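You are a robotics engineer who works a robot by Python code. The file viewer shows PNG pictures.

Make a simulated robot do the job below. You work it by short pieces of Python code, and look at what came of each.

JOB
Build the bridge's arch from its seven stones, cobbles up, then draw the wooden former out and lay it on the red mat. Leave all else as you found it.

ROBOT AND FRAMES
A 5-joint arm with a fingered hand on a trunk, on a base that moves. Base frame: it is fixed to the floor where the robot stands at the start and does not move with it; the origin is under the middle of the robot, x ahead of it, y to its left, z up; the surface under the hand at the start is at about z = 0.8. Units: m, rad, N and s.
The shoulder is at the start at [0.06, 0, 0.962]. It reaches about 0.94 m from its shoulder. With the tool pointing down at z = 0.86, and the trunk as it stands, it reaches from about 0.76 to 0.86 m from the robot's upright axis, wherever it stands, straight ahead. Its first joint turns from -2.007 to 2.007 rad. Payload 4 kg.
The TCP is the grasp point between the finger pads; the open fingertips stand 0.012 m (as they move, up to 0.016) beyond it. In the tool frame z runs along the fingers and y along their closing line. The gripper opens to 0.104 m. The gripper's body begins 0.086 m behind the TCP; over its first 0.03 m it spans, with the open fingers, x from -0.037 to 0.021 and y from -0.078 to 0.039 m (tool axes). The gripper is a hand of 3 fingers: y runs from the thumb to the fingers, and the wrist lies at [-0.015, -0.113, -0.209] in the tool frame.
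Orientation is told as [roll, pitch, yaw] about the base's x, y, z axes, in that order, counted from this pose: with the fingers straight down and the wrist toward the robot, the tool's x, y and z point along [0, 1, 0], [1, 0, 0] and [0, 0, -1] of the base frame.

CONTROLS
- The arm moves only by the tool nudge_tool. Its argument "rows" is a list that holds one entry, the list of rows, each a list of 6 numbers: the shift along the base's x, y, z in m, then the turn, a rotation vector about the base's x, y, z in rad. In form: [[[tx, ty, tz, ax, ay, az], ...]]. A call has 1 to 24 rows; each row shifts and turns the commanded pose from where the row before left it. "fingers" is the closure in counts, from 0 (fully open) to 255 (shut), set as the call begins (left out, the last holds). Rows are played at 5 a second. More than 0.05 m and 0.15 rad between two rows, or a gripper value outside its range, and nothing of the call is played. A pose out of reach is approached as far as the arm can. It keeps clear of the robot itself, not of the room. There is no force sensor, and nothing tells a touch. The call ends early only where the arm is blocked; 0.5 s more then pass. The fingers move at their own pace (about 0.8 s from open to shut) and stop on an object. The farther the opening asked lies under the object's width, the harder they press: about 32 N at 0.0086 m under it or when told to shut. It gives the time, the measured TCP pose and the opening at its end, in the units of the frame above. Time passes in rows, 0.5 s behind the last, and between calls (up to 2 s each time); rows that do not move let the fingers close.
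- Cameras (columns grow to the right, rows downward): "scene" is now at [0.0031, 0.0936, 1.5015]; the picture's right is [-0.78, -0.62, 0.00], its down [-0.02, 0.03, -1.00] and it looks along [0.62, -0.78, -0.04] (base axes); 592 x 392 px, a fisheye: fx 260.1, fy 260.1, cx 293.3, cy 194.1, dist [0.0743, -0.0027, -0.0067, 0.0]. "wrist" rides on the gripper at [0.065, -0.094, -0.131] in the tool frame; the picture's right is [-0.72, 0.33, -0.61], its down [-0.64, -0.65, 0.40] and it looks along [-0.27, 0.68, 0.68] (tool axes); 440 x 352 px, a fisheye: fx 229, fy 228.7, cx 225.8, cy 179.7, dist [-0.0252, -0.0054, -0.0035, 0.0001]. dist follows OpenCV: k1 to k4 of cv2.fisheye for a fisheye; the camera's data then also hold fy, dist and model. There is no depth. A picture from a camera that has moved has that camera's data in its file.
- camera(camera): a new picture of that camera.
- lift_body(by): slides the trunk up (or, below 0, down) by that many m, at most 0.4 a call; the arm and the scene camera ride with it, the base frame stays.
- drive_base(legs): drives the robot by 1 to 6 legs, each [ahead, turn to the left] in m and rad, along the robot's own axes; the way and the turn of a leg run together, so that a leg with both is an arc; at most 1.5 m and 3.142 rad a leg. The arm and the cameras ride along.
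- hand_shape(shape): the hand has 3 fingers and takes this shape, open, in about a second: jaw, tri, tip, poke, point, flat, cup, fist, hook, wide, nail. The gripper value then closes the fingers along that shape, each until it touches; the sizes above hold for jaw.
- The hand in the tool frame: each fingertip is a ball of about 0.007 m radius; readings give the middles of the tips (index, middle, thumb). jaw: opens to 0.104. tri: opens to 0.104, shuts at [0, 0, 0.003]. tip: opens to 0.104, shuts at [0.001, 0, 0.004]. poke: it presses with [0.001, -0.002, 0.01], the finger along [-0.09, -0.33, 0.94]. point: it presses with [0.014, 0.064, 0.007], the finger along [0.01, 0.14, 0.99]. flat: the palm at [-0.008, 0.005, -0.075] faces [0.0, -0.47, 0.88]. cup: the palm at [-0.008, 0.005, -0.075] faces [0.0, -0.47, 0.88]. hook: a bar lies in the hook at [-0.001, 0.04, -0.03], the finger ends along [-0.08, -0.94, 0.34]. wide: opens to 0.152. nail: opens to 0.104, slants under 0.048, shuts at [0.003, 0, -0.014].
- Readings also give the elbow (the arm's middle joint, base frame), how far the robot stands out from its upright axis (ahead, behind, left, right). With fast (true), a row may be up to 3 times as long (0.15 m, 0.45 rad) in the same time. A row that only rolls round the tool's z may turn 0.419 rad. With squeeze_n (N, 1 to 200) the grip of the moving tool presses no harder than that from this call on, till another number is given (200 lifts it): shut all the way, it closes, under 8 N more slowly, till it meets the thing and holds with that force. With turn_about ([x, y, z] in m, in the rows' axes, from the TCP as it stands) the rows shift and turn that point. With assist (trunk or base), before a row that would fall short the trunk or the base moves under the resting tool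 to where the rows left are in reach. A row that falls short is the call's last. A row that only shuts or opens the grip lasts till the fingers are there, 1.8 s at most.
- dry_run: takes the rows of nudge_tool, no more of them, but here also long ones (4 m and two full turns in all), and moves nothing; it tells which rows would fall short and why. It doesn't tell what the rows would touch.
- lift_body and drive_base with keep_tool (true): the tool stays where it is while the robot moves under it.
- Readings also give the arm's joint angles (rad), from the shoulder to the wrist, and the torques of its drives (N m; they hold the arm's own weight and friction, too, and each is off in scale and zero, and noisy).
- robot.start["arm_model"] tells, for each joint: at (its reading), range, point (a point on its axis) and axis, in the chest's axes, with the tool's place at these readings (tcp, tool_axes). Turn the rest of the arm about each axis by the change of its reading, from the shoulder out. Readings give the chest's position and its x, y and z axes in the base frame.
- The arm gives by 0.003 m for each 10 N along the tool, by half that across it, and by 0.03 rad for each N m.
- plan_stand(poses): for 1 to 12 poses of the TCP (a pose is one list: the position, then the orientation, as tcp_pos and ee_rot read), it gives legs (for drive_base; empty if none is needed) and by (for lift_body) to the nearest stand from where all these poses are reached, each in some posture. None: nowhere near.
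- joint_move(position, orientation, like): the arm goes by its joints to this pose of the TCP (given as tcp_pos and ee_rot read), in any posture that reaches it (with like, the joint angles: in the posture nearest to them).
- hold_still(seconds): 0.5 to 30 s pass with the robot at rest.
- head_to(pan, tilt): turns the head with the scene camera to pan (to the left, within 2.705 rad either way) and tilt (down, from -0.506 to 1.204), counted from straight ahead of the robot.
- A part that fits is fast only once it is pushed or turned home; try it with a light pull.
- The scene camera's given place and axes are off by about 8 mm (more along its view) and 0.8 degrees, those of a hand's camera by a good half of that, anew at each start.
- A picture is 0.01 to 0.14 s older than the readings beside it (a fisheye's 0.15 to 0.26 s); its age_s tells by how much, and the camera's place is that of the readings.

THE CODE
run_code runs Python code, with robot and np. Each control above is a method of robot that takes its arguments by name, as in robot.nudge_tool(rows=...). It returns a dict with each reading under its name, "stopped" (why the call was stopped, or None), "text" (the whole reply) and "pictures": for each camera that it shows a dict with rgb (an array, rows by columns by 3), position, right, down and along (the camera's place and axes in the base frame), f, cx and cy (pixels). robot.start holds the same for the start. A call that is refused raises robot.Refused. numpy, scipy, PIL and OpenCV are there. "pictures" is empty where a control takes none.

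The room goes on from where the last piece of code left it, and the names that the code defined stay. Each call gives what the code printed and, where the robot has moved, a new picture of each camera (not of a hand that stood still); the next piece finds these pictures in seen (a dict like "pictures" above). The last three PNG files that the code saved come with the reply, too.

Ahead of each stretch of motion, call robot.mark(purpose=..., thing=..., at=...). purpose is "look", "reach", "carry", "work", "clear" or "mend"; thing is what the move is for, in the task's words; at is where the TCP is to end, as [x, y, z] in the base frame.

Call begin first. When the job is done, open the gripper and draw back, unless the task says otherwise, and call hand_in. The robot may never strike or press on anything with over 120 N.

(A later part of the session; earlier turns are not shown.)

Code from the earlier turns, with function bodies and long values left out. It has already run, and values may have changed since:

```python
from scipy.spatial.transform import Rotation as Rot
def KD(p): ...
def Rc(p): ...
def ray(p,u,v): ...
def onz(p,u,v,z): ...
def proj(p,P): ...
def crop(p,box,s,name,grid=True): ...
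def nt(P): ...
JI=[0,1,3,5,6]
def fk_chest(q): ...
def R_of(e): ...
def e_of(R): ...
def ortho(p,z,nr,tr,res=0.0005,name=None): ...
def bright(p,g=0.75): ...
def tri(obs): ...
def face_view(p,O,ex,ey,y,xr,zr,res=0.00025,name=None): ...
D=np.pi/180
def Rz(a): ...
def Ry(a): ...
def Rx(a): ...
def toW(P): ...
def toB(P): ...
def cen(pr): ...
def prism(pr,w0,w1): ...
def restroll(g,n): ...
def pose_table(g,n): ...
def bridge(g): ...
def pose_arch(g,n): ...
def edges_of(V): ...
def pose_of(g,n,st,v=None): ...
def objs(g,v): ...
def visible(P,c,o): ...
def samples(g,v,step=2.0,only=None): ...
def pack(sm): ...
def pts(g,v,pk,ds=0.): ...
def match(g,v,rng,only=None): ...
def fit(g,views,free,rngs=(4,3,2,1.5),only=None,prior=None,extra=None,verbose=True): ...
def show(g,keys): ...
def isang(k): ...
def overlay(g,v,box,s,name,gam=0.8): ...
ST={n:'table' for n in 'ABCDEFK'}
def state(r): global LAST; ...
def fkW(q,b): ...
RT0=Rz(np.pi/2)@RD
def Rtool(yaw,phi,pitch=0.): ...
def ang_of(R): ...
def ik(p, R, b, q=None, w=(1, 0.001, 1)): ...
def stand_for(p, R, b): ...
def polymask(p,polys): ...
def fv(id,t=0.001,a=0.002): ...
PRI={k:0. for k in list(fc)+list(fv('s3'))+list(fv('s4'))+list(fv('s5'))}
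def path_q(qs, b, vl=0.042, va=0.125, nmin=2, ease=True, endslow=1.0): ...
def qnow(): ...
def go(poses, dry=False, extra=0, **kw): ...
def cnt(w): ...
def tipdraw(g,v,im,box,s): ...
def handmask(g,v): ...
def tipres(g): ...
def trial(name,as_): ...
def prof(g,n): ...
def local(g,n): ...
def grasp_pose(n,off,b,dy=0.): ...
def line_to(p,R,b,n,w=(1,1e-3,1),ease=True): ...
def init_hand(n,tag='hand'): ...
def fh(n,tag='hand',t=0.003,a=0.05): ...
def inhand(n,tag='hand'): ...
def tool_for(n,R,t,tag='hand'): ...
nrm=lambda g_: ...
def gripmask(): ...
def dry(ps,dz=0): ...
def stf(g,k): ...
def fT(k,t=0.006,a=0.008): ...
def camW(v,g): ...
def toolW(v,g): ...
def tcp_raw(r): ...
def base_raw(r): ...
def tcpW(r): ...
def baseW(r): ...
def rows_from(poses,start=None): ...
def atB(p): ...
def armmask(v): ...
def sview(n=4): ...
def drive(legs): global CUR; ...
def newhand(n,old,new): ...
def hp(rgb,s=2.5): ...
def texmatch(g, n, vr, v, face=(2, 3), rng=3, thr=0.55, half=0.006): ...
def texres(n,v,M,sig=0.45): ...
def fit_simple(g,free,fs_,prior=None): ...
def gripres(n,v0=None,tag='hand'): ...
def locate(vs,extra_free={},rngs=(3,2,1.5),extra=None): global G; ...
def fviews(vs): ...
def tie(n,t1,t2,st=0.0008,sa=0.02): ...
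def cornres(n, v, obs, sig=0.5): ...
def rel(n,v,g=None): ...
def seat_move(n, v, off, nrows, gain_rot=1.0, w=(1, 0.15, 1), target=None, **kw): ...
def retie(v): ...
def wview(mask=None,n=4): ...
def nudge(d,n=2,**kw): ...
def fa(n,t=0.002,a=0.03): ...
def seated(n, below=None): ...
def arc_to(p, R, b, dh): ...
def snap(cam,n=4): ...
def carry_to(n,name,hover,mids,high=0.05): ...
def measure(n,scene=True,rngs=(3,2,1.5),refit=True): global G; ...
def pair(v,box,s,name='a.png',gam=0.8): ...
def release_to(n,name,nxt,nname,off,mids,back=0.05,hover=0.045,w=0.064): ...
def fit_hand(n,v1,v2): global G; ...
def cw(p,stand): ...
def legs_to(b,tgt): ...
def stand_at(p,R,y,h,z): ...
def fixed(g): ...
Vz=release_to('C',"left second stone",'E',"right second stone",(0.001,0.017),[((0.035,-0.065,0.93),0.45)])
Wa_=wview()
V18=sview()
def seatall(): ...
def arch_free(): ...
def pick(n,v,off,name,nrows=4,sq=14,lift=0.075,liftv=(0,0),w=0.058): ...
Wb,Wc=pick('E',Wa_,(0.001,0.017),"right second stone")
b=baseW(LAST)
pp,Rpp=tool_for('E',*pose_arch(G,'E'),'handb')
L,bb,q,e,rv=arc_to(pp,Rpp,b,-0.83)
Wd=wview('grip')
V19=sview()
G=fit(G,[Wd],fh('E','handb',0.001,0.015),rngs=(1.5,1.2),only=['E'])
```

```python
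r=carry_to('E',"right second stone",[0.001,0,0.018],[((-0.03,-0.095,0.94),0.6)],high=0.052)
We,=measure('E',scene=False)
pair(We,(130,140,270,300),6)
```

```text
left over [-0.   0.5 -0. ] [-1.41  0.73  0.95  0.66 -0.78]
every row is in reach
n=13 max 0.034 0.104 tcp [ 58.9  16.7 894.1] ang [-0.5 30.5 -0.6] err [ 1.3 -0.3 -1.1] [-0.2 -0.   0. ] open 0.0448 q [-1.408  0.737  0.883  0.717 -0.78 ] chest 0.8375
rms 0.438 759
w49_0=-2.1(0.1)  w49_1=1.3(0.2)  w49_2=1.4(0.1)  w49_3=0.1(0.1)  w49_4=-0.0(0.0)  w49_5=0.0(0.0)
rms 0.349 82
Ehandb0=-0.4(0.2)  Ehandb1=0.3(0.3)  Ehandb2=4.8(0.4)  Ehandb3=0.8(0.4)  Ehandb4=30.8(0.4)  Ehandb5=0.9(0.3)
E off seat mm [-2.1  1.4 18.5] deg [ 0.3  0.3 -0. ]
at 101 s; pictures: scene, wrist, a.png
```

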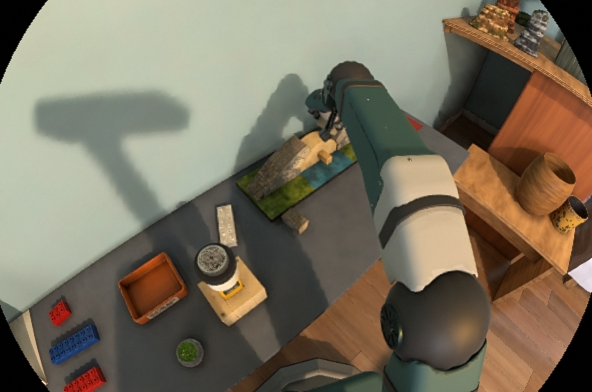

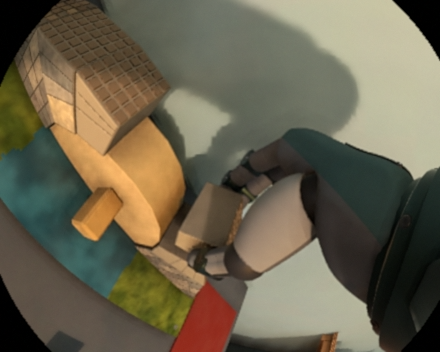

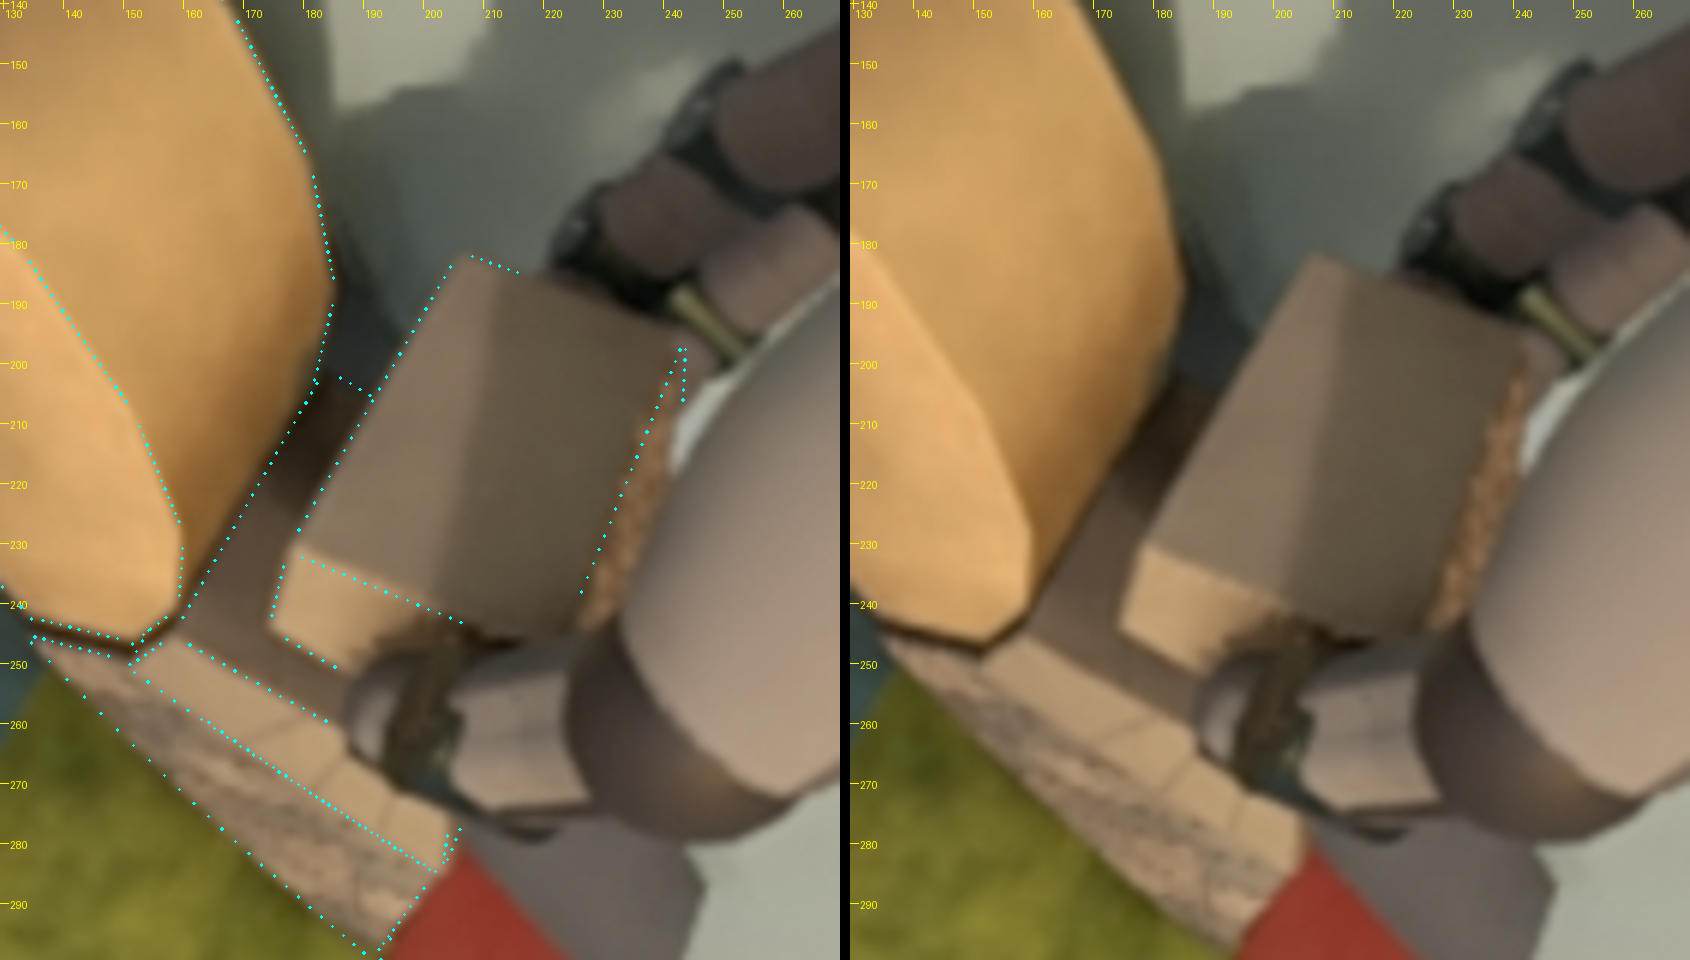

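```python
r=seat_move('E',We,[0.0005,0,0.0015],4,w=(1,0.3,1))
Wf_,=measure('E',scene=False)
pair(Wf_,(140,160,260,295),7)
```

```text
move [  2.6  -1.4 -17. ] left over deg [-0.   0.2 -0. ]
n=4 max 0.006 0.002 tcp [ 59.4  15.5 878.2] ang [-0.5 30.6 -0.5] err [-2.1  0.3  1.1] [ 0.3 -0.  -0.1] open 0.0448 q [-1.405  0.737  0.927  0.67  -0.782] chest 0.8376
rms 0.457 715
w50_0=-1.7(0.1)  w50_1=1.6(0.2)  w50_2=1.1(0.1)  w50_3=0.0(0.1)  w50_4=0.1(0.0)  w50_5=0.1(0.0)
rms 0.291 80
Ehandb0=-0.6(0.2)  Ehandb1=0.4(0.3)  Ehandb2=4.8(0.4)  Ehandb3=0.9(0.4)  Ehandb4=30.8(0.4)  Ehandb5=0.9(0.3)
E off seat mm [0.4 0.7 2. ] deg [ 0.3  0.3 -0. ]
at 102 s; pictures: scene, wrist, a.png
```

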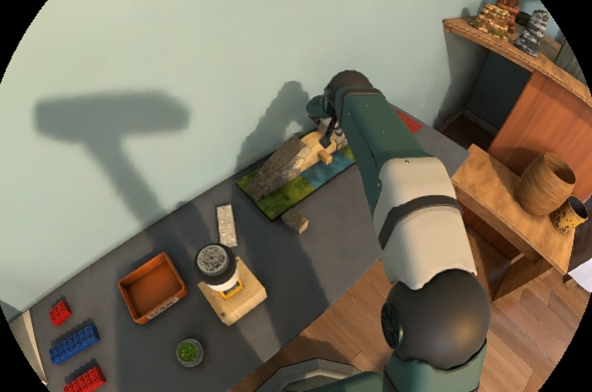

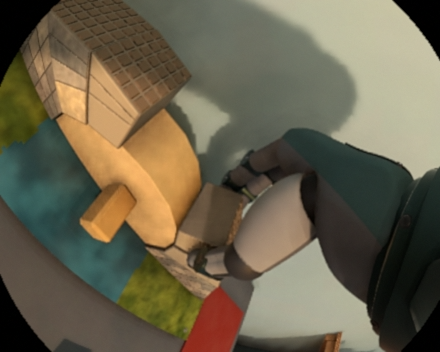

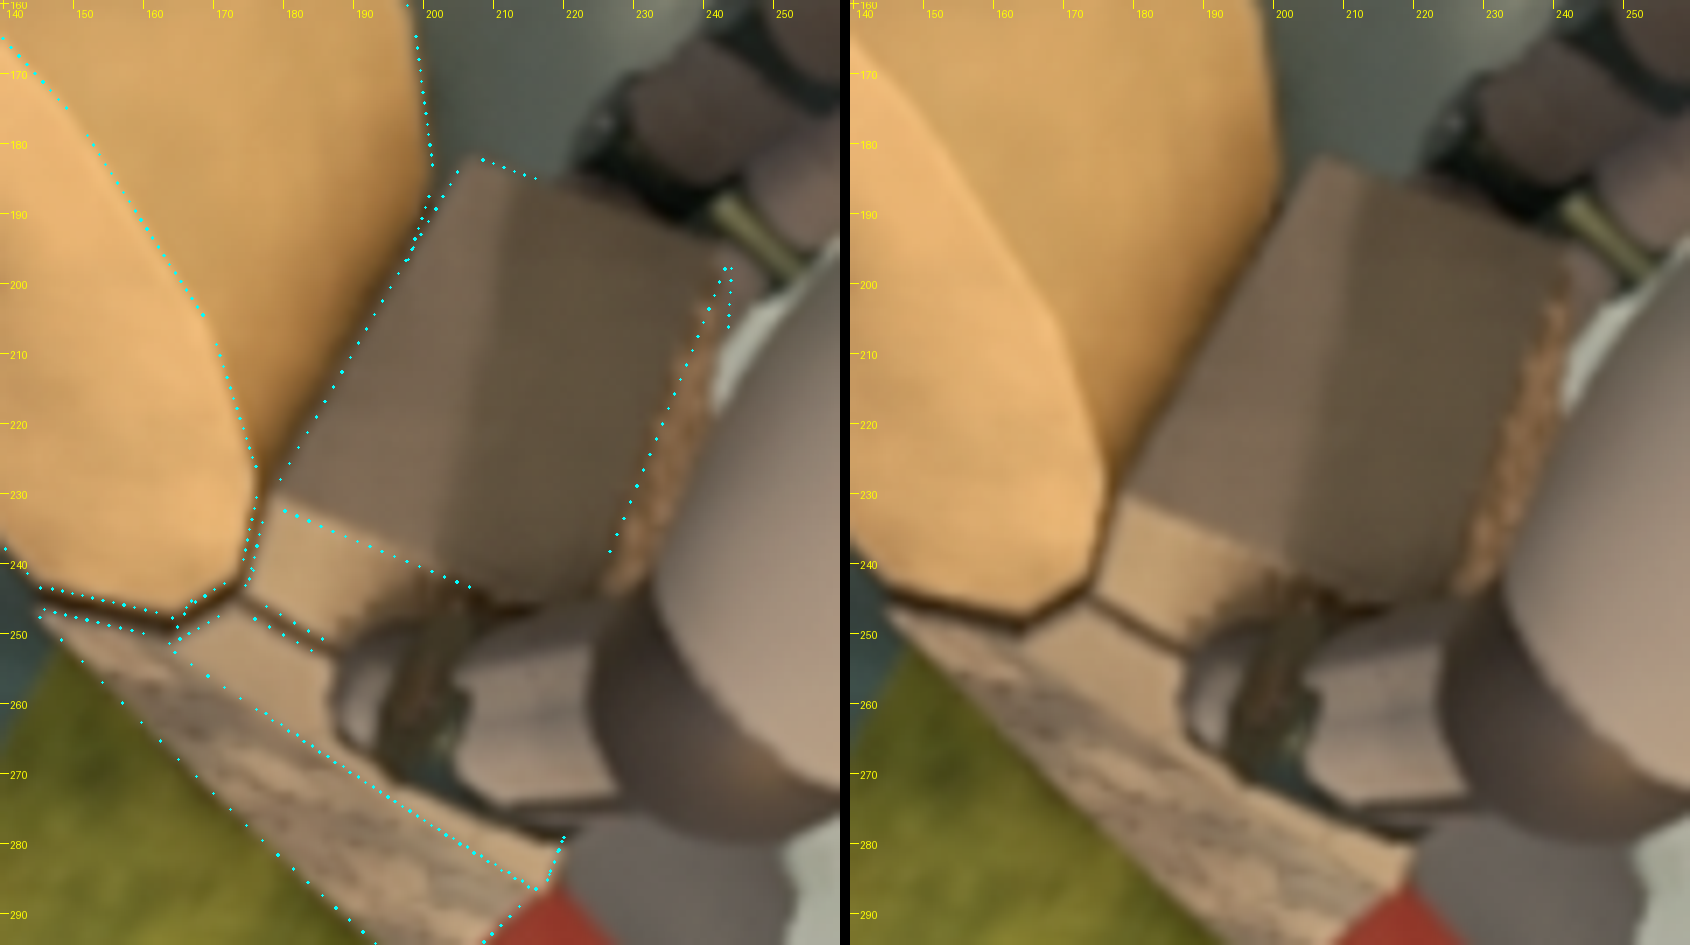

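```python
r=nudge([0.0,-0.0007,-0.0027],2)
Wg,=measure('E',scene=False,rngs=(2,1.5))
Rn,tn=pose_arch(G,'E'); R_,t_=pose_of(G,'E',ST['E'],Wg)
pair(Wg,(140,160,260,295),6,'c.png')
if np.abs(t_-tn).max()<0.002:
    Wh=release_to('E',"right second stone",'D',"right third stone",(-0.003,0.0185),[((0.03,-0.07,0.93),0.4)])
    Wi=wview(); V20=sview()
    G=fit(G,[Wh,Wi,V20],{**fviews([Wh,Wi,V20]),**arch_free(),'fx':0.001,'Dx':.001,'Dy':.001,'Dyaw':.01},rngs=(3,2,1.5),prior=PRI,extra=seatall()); show(G,list(arch_free())+['fx','Dx','Dy','Dyaw']); show(G,fviews([Wh,Wi]))
    overlay(G,Wh,(0,0,260,330),4,'a.png'); overlay(G,Wi,(60,20,330,330),4,'b.png')
```

```text
n=2 max 0.001 0.000 tcp [ 59.7  14.6 877.5] ang [-0.6 30.7 -0.4] err [ 0.3 -0.3  2. ] [ 0.1 -0.1 -0.1] open 0.0448 q [-1.405  0.735  0.934  0.661 -0.782] chest 0.8376
rms 0.371 683
w51_0=-0.7(0.2)  w51_1=0.1(0.2)  w51_2=-0.5(0.2)  w51_3=0.1(0.1)  w51_4=0.3(0.1)  w51_5=-0.3(0.1)
rms 0.431 61
Ehandb0=-0.4(0.3)  Ehandb1=0.6(0.3)  Ehandb2=4.6(0.4)  Ehandb3=0.7(0.4)  Ehandb4=30.9(0.4)  Ehandb5=0.5(0.4)
E off seat mm [ 0.7 -1.8 -1.4] deg [ 0.3  0.4 -0.7]
n=3 max 0.017 0.010 tcp [ 36.5  17.4 920.5] ang [-0.2 28.8 -0.7] err [ 2.2 -0.5 -1.5] [-0.4  0.   0.2] open 0.0624 q [-1.431  0.714  0.838  0.801 -0.749] chest 0.8375
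[ 0.05376267 -0.18416279  0.81502884] [-1.36811870e+01  2.82107510e+01  4.32417079e-07]
every row is in reach
n=8 max 0.036 0.046 tcp [  30.3 -180.9  854.7] ang [-13.9  26.1  -0.1] err [-2.8 -1.8  0. ] [ 0.   0.3 -0.2] open 0.0624 q [-1.246  0.23   1.759  0.382 -0.684] chest 0.8375
rms 0.483 1879
Aa0=0.1(0.1)  Aa1=-0.9(0.1)  Aa2=-0.1(0.1)  Aa3=-0.3(0.2)  Aa4=0.3(0.2)  Aa5=-1.0(0.2)  Ca0=1.4(0.2)  Ca1=0.3(0.2)  Ca2=-1.5(0.2)  Ca3=-0.2(0.2)  Ca4=0.4(0.2)  Ca5=-0.7(0.2)  Ea0=0.3(0.2)  Ea1=0.9(0.2)  Ea2=-0.1(0.2)  Ea3=-1.2(0.3)  Ea4=-0.1(0.3)  Ea5=0.6(0.3)  Fa0=0.8(0.3)  Fa1=0.5(0.2)  Fa2=0.4(0.2)  Fa3=-0.1(0.3)  Fa4=-0.0(0.2)  Fa5=-0.6(0.4)  fx=0.4(0.2)  Dx=56.3(0.4)  Dy=-185.4(0.3)  Dyaw=-13.6(0.4)
w52_0=-0.5(0.2)  w52_1=1.1(0.3)  w52_2=-4.7(0.2)  w52_3=0.1(0.1)  w52_4=-0.3(0.1)  w52_5=0.1(0.0)  w53_0=-0.7(0.4)  w53_1=1.3(0.3)  w53_2=0.8(0.4)  w53_3=-0.1(0.1)  w53_4=0.1(0.1)  w53_5=0.1(0.1)
at 106 s; pictures: scene, wrist, c.png, a.png, b.png
```

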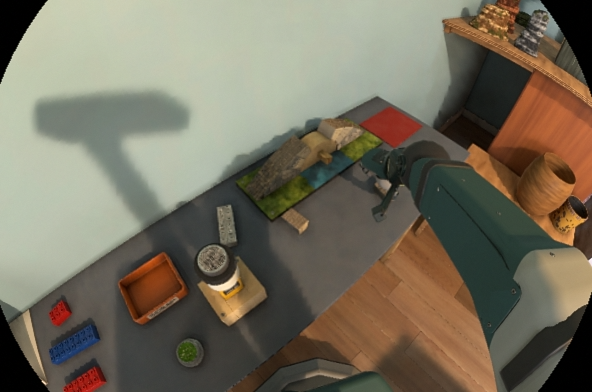

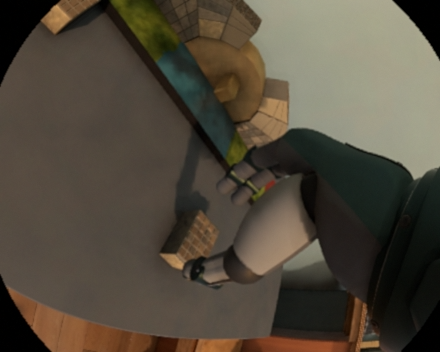

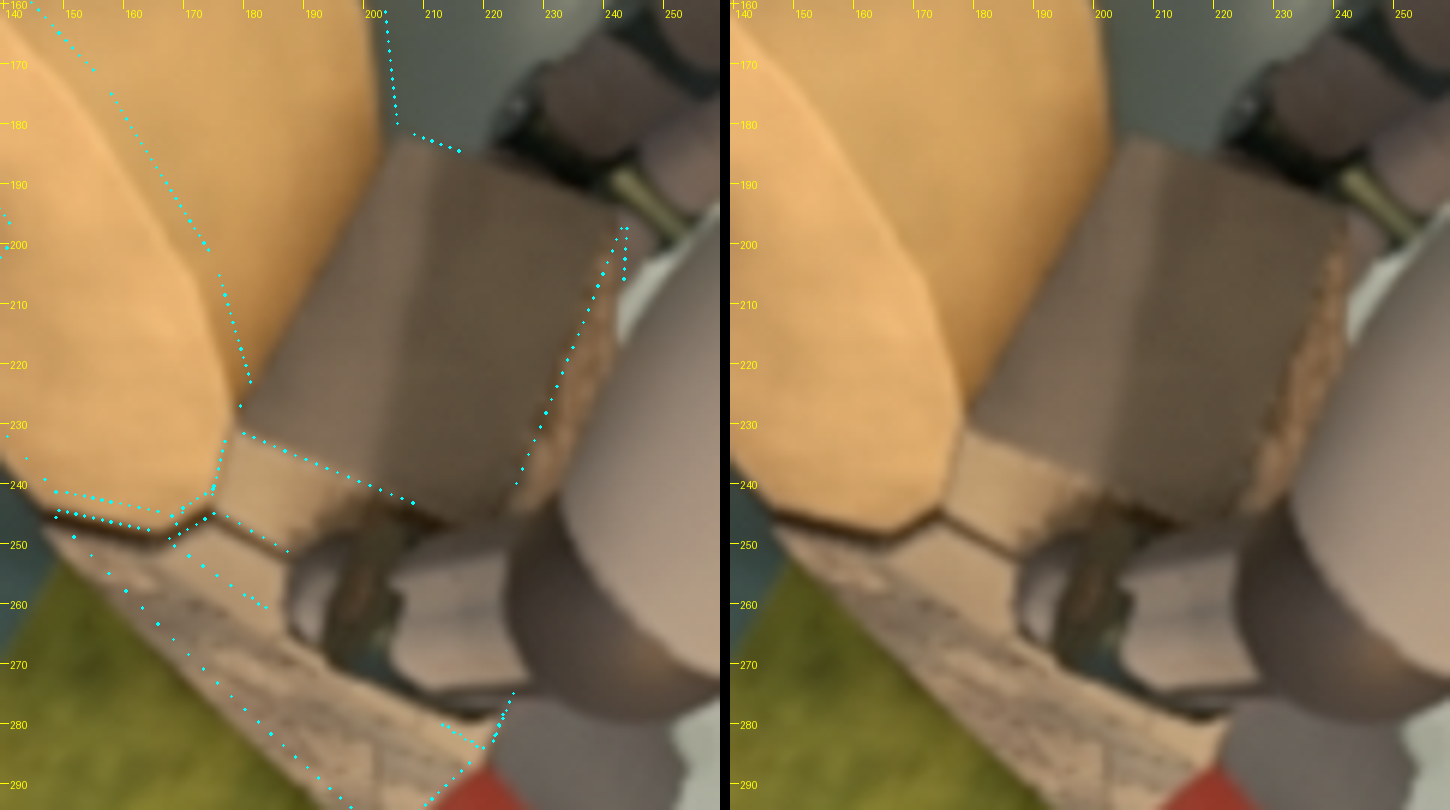

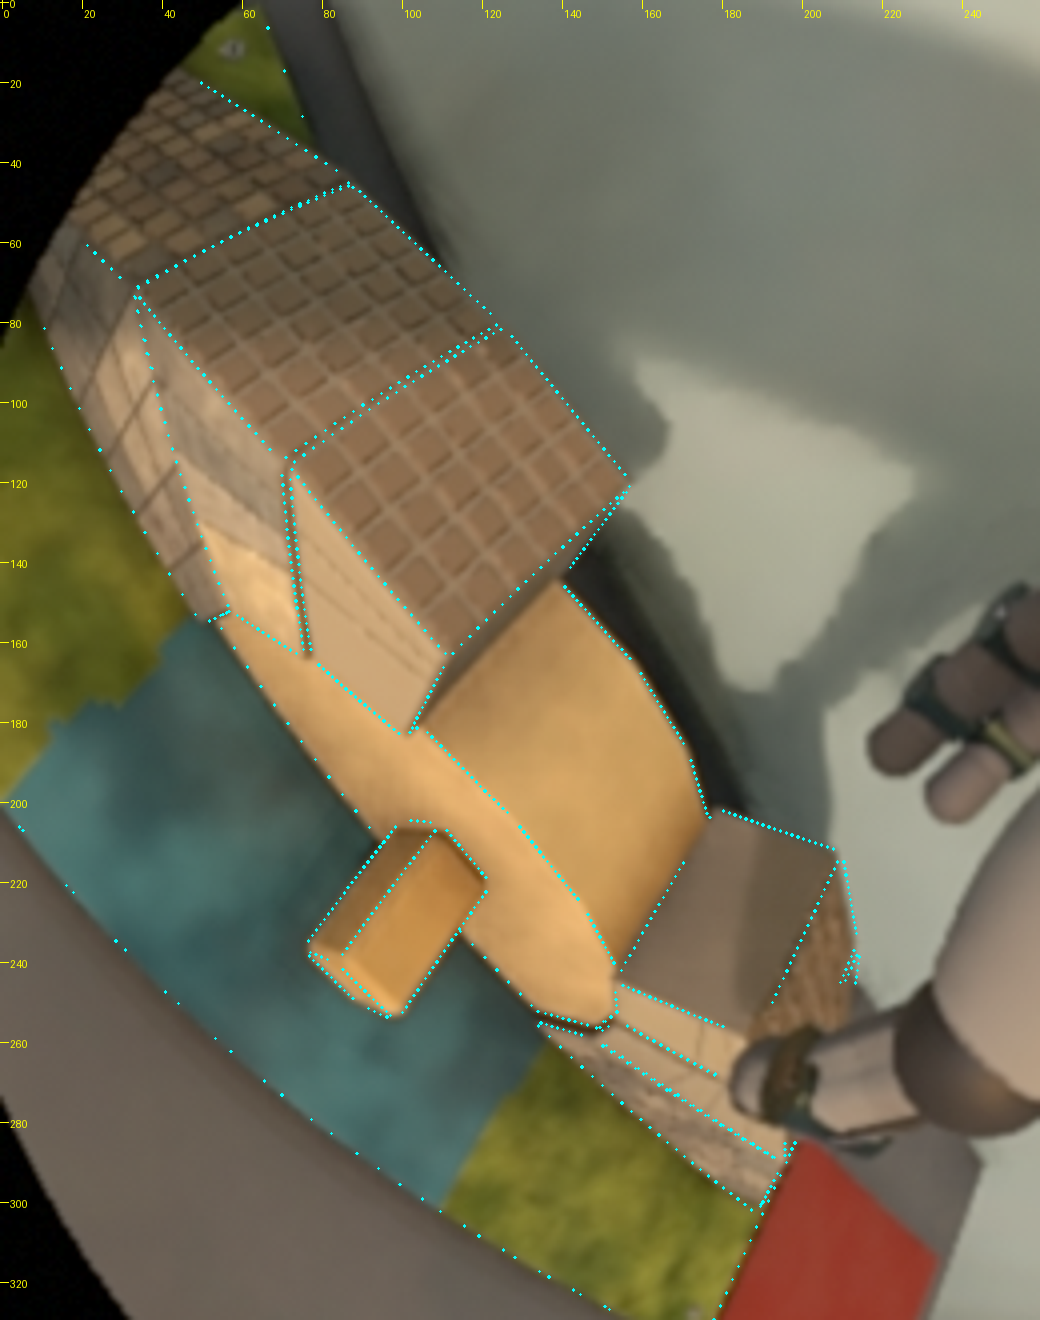

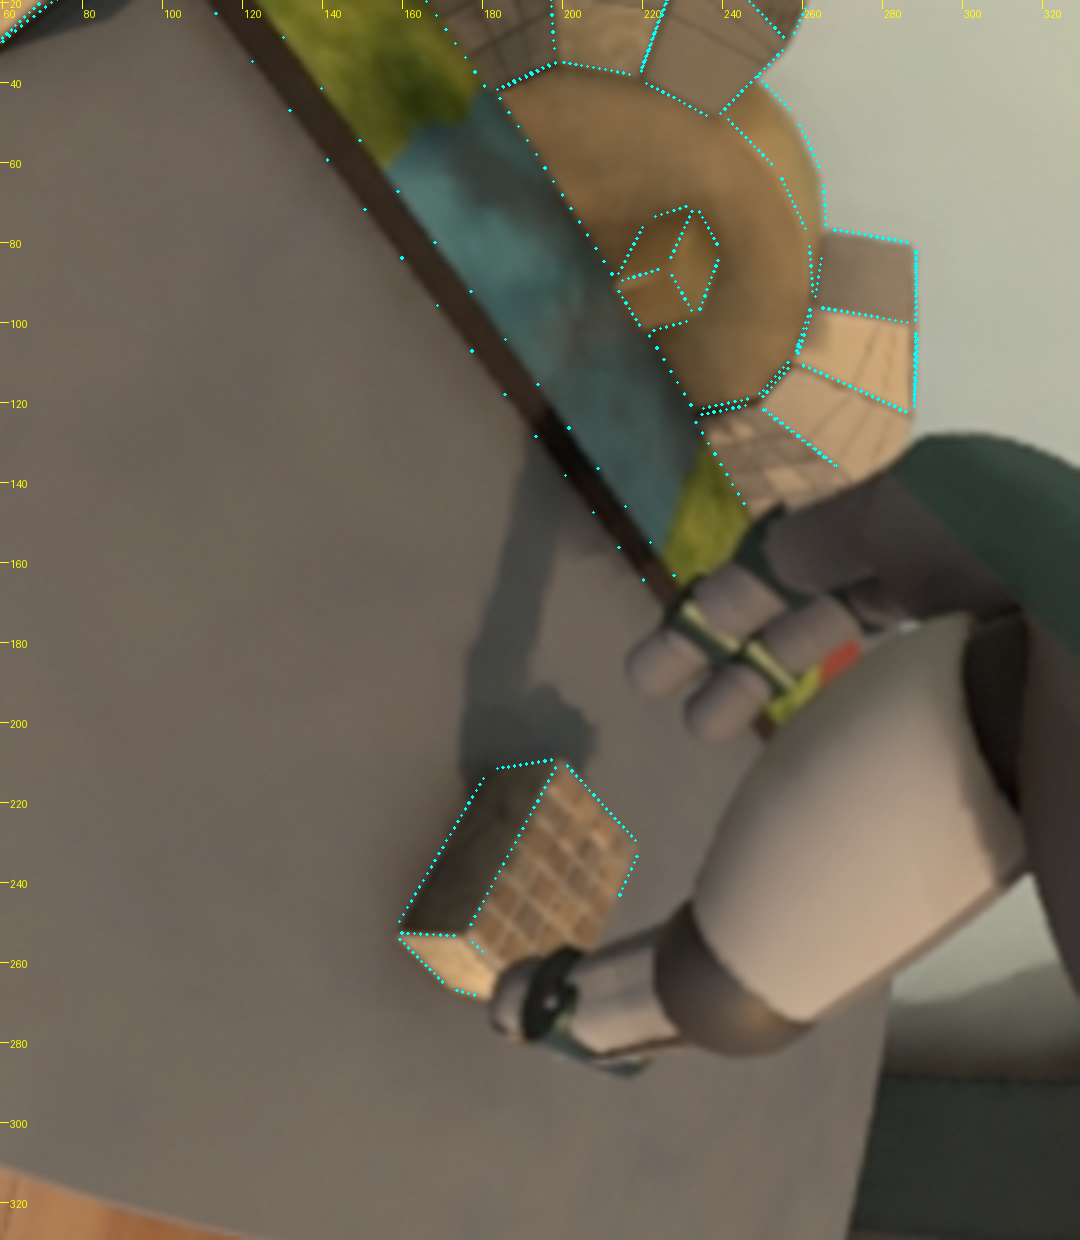

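```python
Wi=wview(); G=fit(G,[Wi],fviews([Wi]),rngs=(3,2,1.5),prior=PRI); show(G,fviews([Wi]))
Wj,Wk=pick('D',Wi,(-0.003,0.0185),"right third stone",lift=0.08)
fit_hand('D',Wj,Wk)
pp,Rpp=tool_for('D',*pose_arch(G,'D'),'handb'); print(pp,ang_of(Rpp)/D); b=baseW(LAST)
for dh in (0.3,0.45,0.6):
    L,bb,q,e,rv=arc_to(pp,Rpp,b,dh); print(L,bb,q[JI].round(2),e,rv.round(3),fkW(qnow(),bb)[0])
```

```text
rms 0.546 563
w55_0=-0.7(0.3)  w55_1=1.3(0.2)  w55_2=0.7(0.2)  w55_3=-0.0(0.1)  w55_4=0.1(0.1)  w55_5=0.1(0.1)
n=4 max 0.015 0.014 tcp [  53.5 -185.7  813.9] ang [-13.9  28.6   0.5] err [-0.1  1.2 -0.9] [ 0.4 -0.2 -0.1] open 0.0571 q [-1.218  0.297  1.801  0.246 -0.731] chest 0.8376
open 0.0474 [[0.0058, 0.0269, 0.0031], [-0.0112, 0.0288, 0.004], [-0.0002, -0.0364, 0.003]]
Dhand0=-2.1(0.0)  Dhand1=-1.0(0.0)  Dhand2=4.6(0.0)  Dhand3=-0.3(0.0)  Dhand4=10.4(0.0)  Dhand5=0.3(0.0)
n=5 max 0.020 0.001 tcp [  53.8 -183.3  896.6] ang [-13.2  28.8   0.1] err [-0.8 -1.   0.3] [-0.5  0.   0.4] open 0.0436 q [-1.22   0.225  1.655  0.466 -0.74 ] chest 0.8375
rms 0.532 432
Dhand0=-3.0(0.2)  Dhand1=-0.6(0.3)  Dhand2=6.1(0.5)  Dhand3=-0.1(0.7)  Dhand4=9.9(0.6)  Dhand5=0.4(0.4)
rms 0.382 92
Dhandb0=-2.6(0.2)  Dhandb1=-0.4(0.3)  Dhandb2=5.7(0.5)  Dhandb3=0.1(0.6)  Dhandb4=11.0(0.6)  Dhandb5=0.9(0.4)
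[0.02795411 0.01750187 0.88779568] [-4.86233499e-01  1.10385067e+01 -1.08575251e-02]
0.24826448312270416 [-0.20376001 -0.64138655 -0.14478212  0.8375    ] [-1.46  0.58  1.11  0.78 -0.31] 3.125862794486941e-13 [ 0. -0.  0.] [ 0.15399253 -0.12464695  0.89717023]
0.25113039559525585 [-0.19739916 -0.62381801  0.00521788  0.8375    ] [-1.31  0.48  1.27  0.73 -0.31] 3.0665111871454266e-13 [ 0. -0.  0.] [ 0.07911561 -0.05941897  0.89717023]
0.2572679417684619 [-0.18965115 -0.60609164  0.15521788  0.8375    ] [-1.16  0.39  1.4   0.68 -0.31] 8.81322884147414e-13 [ 0. -0.  0.] [-5.84080801e-04 -6.70834579e-03  8.97170227e-01]
at 110 s; pictures: scene, wrist, a.png
```

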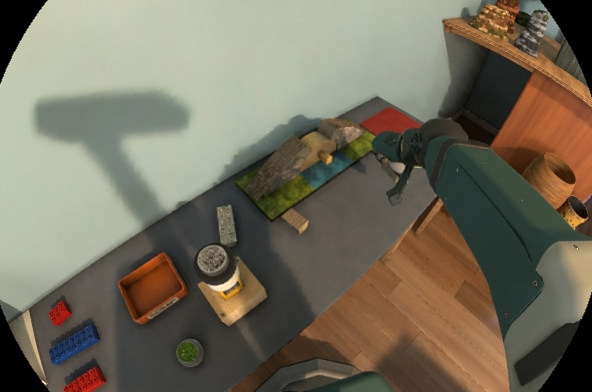

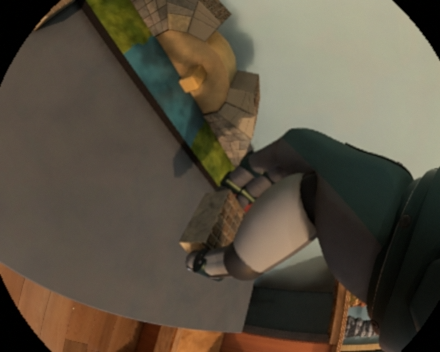

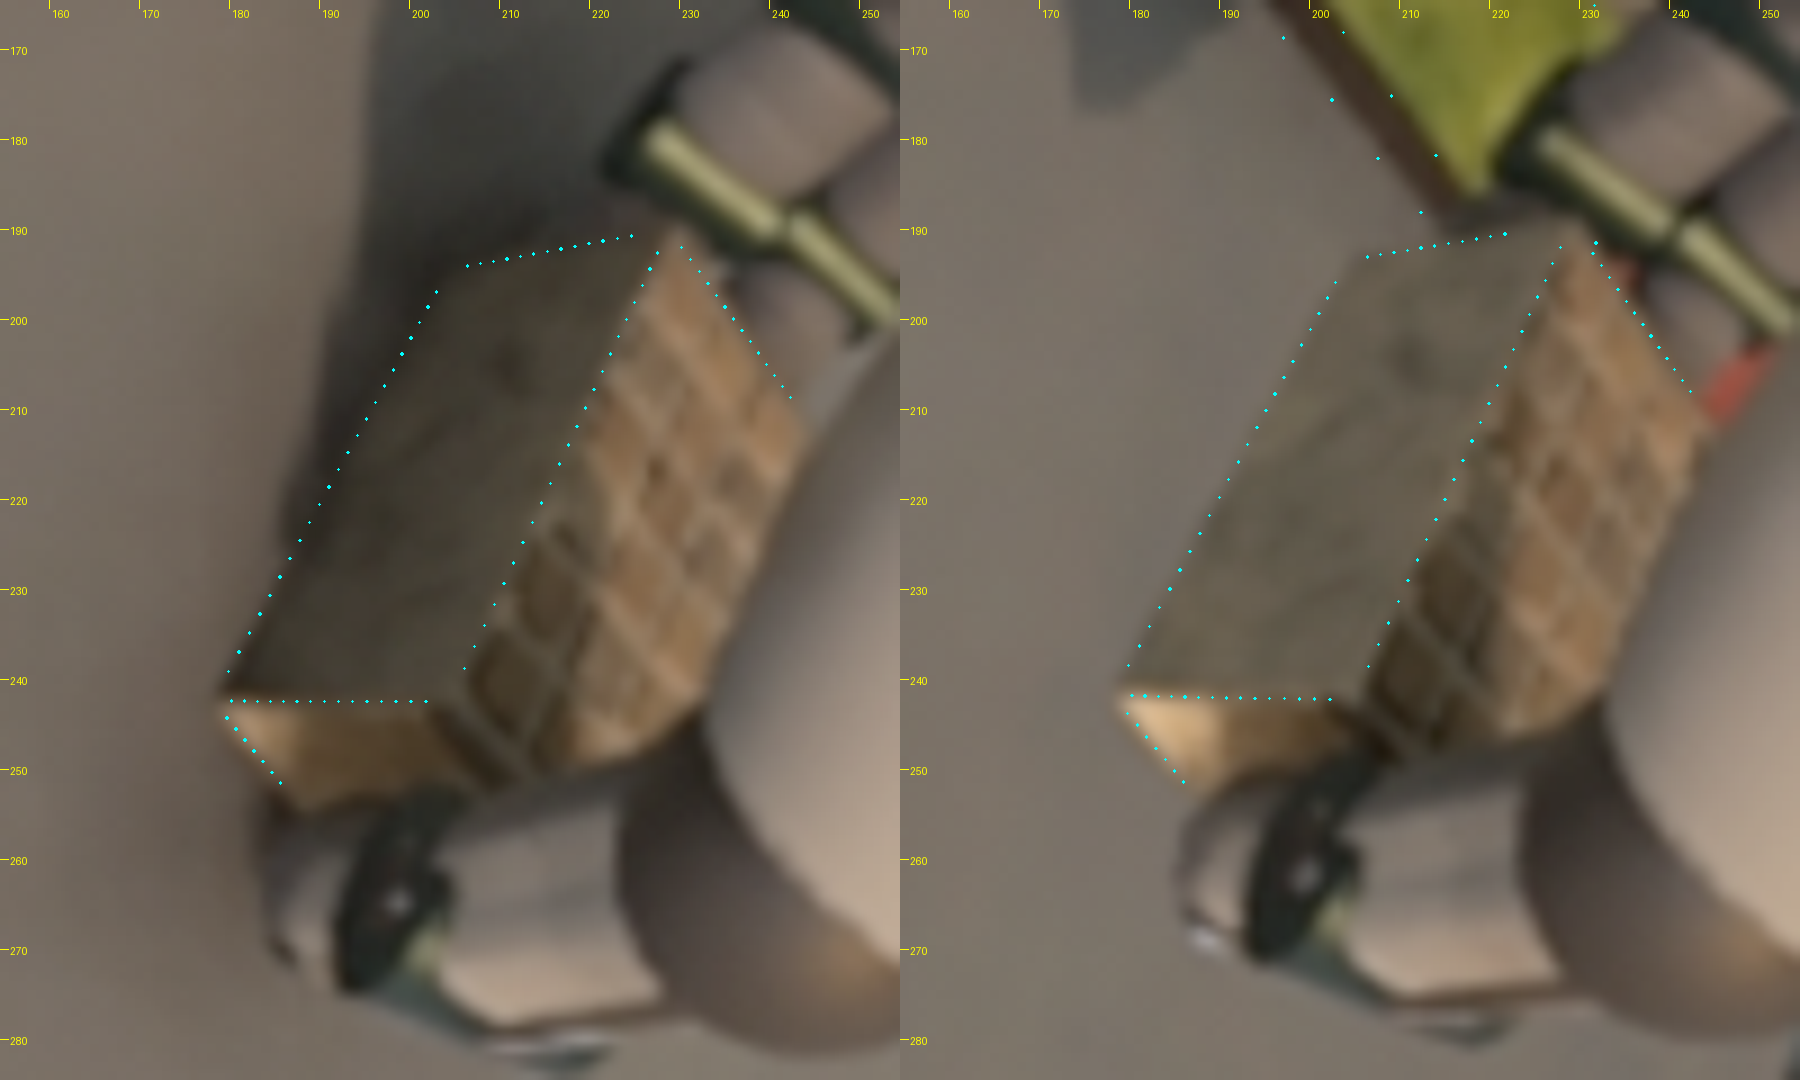

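```python
L,bb,q,e,rv=arc_to(pp,Rpp,b,0.3)
robot.mark(purpose="carry", thing="right third stone", at=atB(pp))
r=drive([[L,0.3]])
Wl=wview('grip'); V21=sview(); locate([Wl,V21],rngs=(5,3,2,1.5))
print(tcpW(LAST)[0])
r=carry_to('D',"right third stone",[-0.002,0,0.018],[((0.09,-0.07,0.938),0.5)],high=0.05)
Wm,V22=measure('D',rngs=(5,3,2,1.5))
pair(Wm,(130,140,280,310),6); pair(V22,(295,110,385,190),10,'b.png')
```

```text
stand 7 [-0.2026 -0.6441 -0.1408  0.8368] None open 0.043
rms 0.463 1054
T7x=0.2(1.3)  T7y=1.1(0.9)  T7yaw=-0.1(0.1)
[ 0.15813491 -0.12763618  0.8971    ]
left over [-0.   0.2 -0. ] [-1.46  0.58  1.1   0.79 -0.31]
every row is in reach
n=8 max 0.036 0.065 tcp [ 24.9  21.7 905.9] ang [-0.5 10.5  0.2] err [-1.1  4.2  0.1] [0.2 0.1 0. ] open 0.0433 q [-1.468  0.592  1.038  0.84  -0.302] chest 0.8368
rms 0.422 1107
w60_0=-2.4(0.2)  w60_1=0.8(0.2)  w60_2=1.8(0.1)  w60_3=-0.1(0.1)  w60_4=0.0(0.0)  w60_5=-0.0(0.0)
rms 0.415 85
Dhandb0=-2.7(0.2)  Dhandb1=-0.5(0.3)  Dhandb2=5.3(0.4)  Dhandb3=0.4(0.4)  Dhandb4=11.6(0.3)  Dhandb5=1.0(0.3)
D off seat mm [-5.3  4.7 20.5] deg [0.5 1.  0.2]
at 114 s; pictures: scene, wrist, a.png, b.png
```

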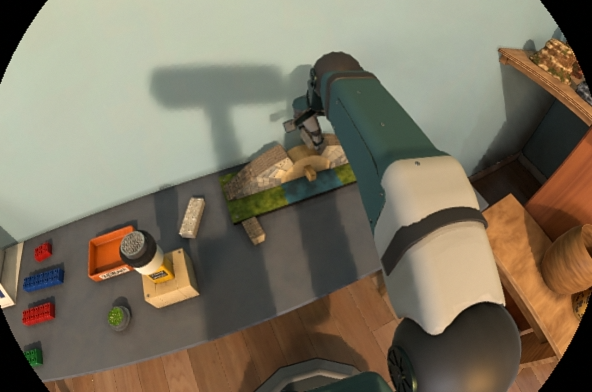

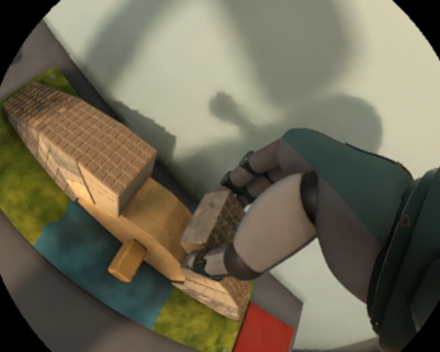

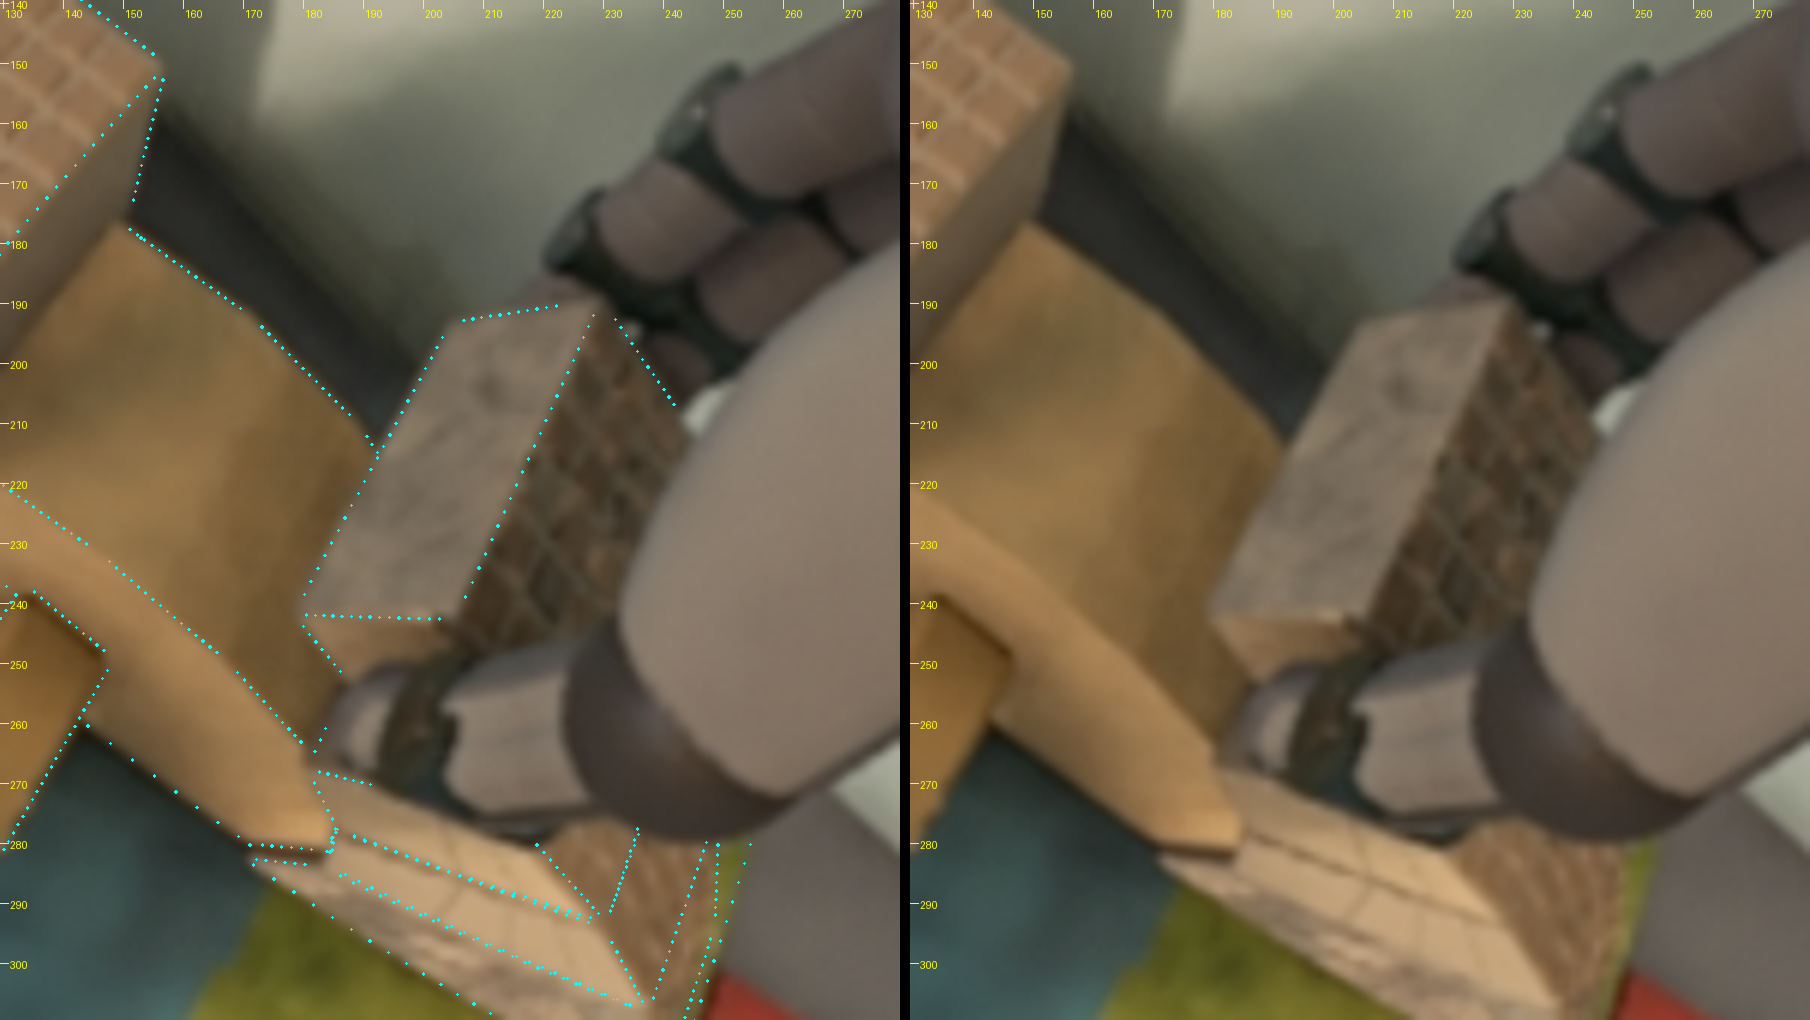

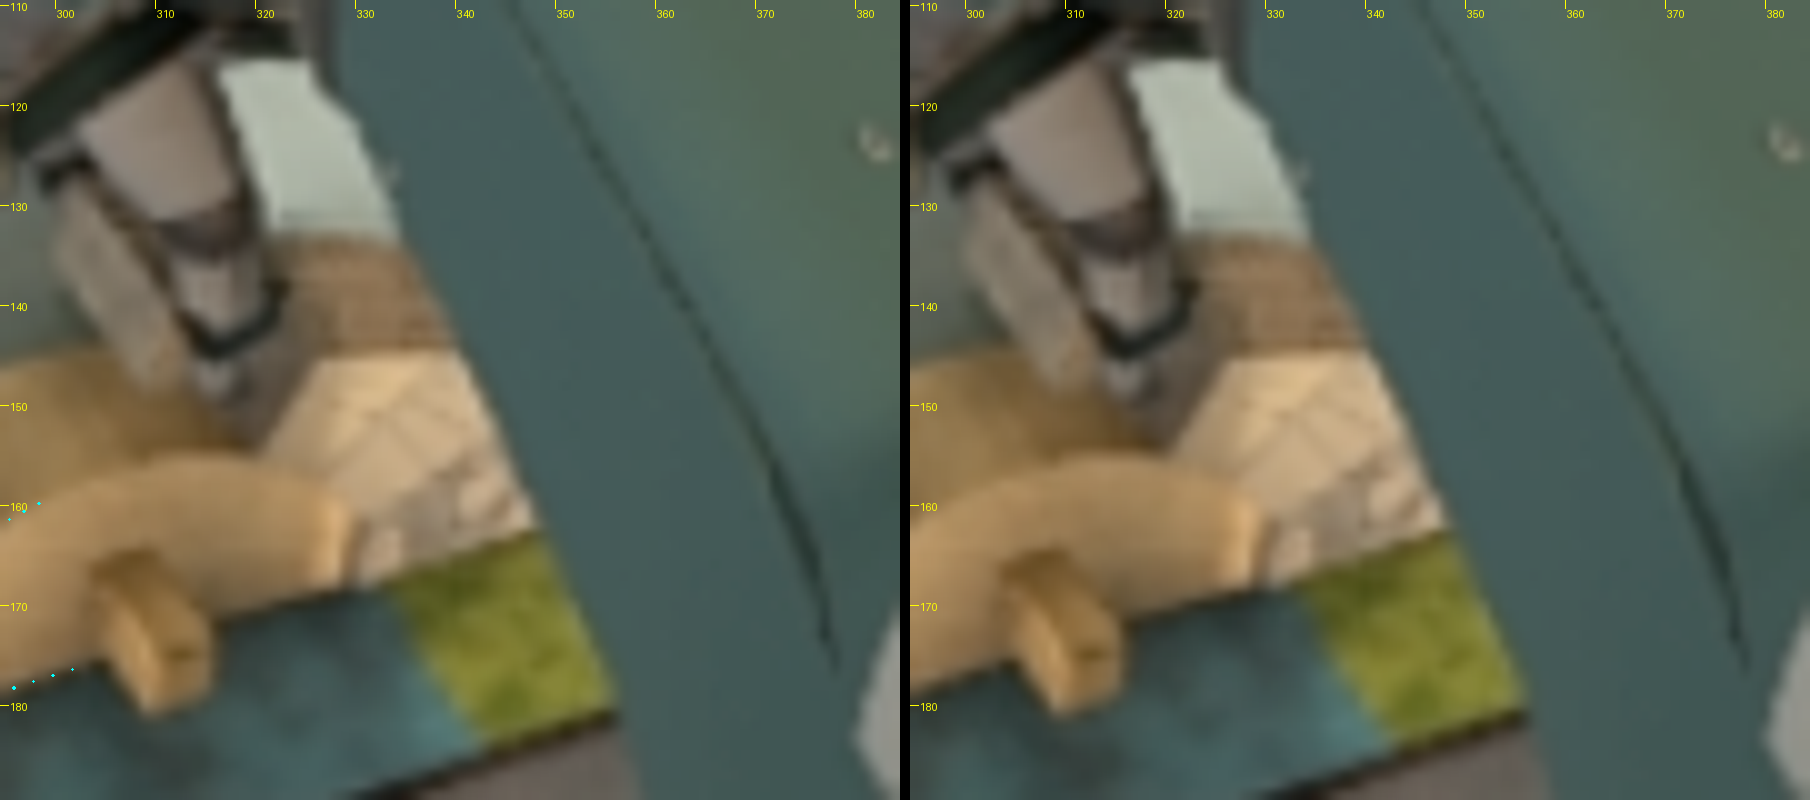

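```python
Wm,=measure('D',scene=False,rngs=(5,3,2,1.5))
r=seat_move('D',Wm,[-0.0008,0.0004,0.003],4,w=(1,0.3,1))
Wn,=measure('D',scene=False,rngs=(5,3,2,1.5))
pair(Wn,(140,160,260,310),6)
```

```text
rms 0.424 831
w62_0=-2.4(0.2)  w62_1=0.8(0.2)  w62_2=1.8(0.1)  w62_3=-0.1(0.1)  w62_4=0.0(0.0)  w62_5=-0.0(0.0)
rms 0.335 85
Dhandb0=-2.6(0.2)  Dhandb1=-0.7(0.3)  Dhandb2=5.1(0.4)  Dhandb3=0.6(0.4)  Dhandb4=11.9(0.3)  Dhandb5=1.1(0.3)
D off seat mm [-5.5  4.6 20.7] deg [0.7 1.3 0.3]
move [  4.7  -4.1 -17.7] left over deg [-0.   1.3 -0.1]
n=4 max 0.006 0.004 tcp [ 28.9  14.4 887.3] ang [-0.7 10.7 -0.4] err [-0.6 -3.2 -0.9] [ 0.1 -0.1 -0. ] open 0.0422 q [-1.461  0.579  1.105  0.796 -0.307] chest 0.8368
rms 0.44 825
w63_0=-2.8(0.2)  w63_1=1.8(0.2)  w63_2=1.7(0.1)  w63_3=-0.1(0.1)  w63_4=0.1(0.0)  w63_5=-0.0(0.0)
rms 0.319 84
Dhandb0=-2.4(0.2)  Dhandb1=-0.7(0.3)  Dhandb2=4.9(0.4)  Dhandb3=0.8(0.4)  Dhandb4=12.0(0.3)  Dhandb5=1.0(0.3)
D off seat mm [-2.3 -0.6  2.2] deg [ 0.3  1.4 -0. ]
at 115 s; pictures: scene, wrist, a.png
```

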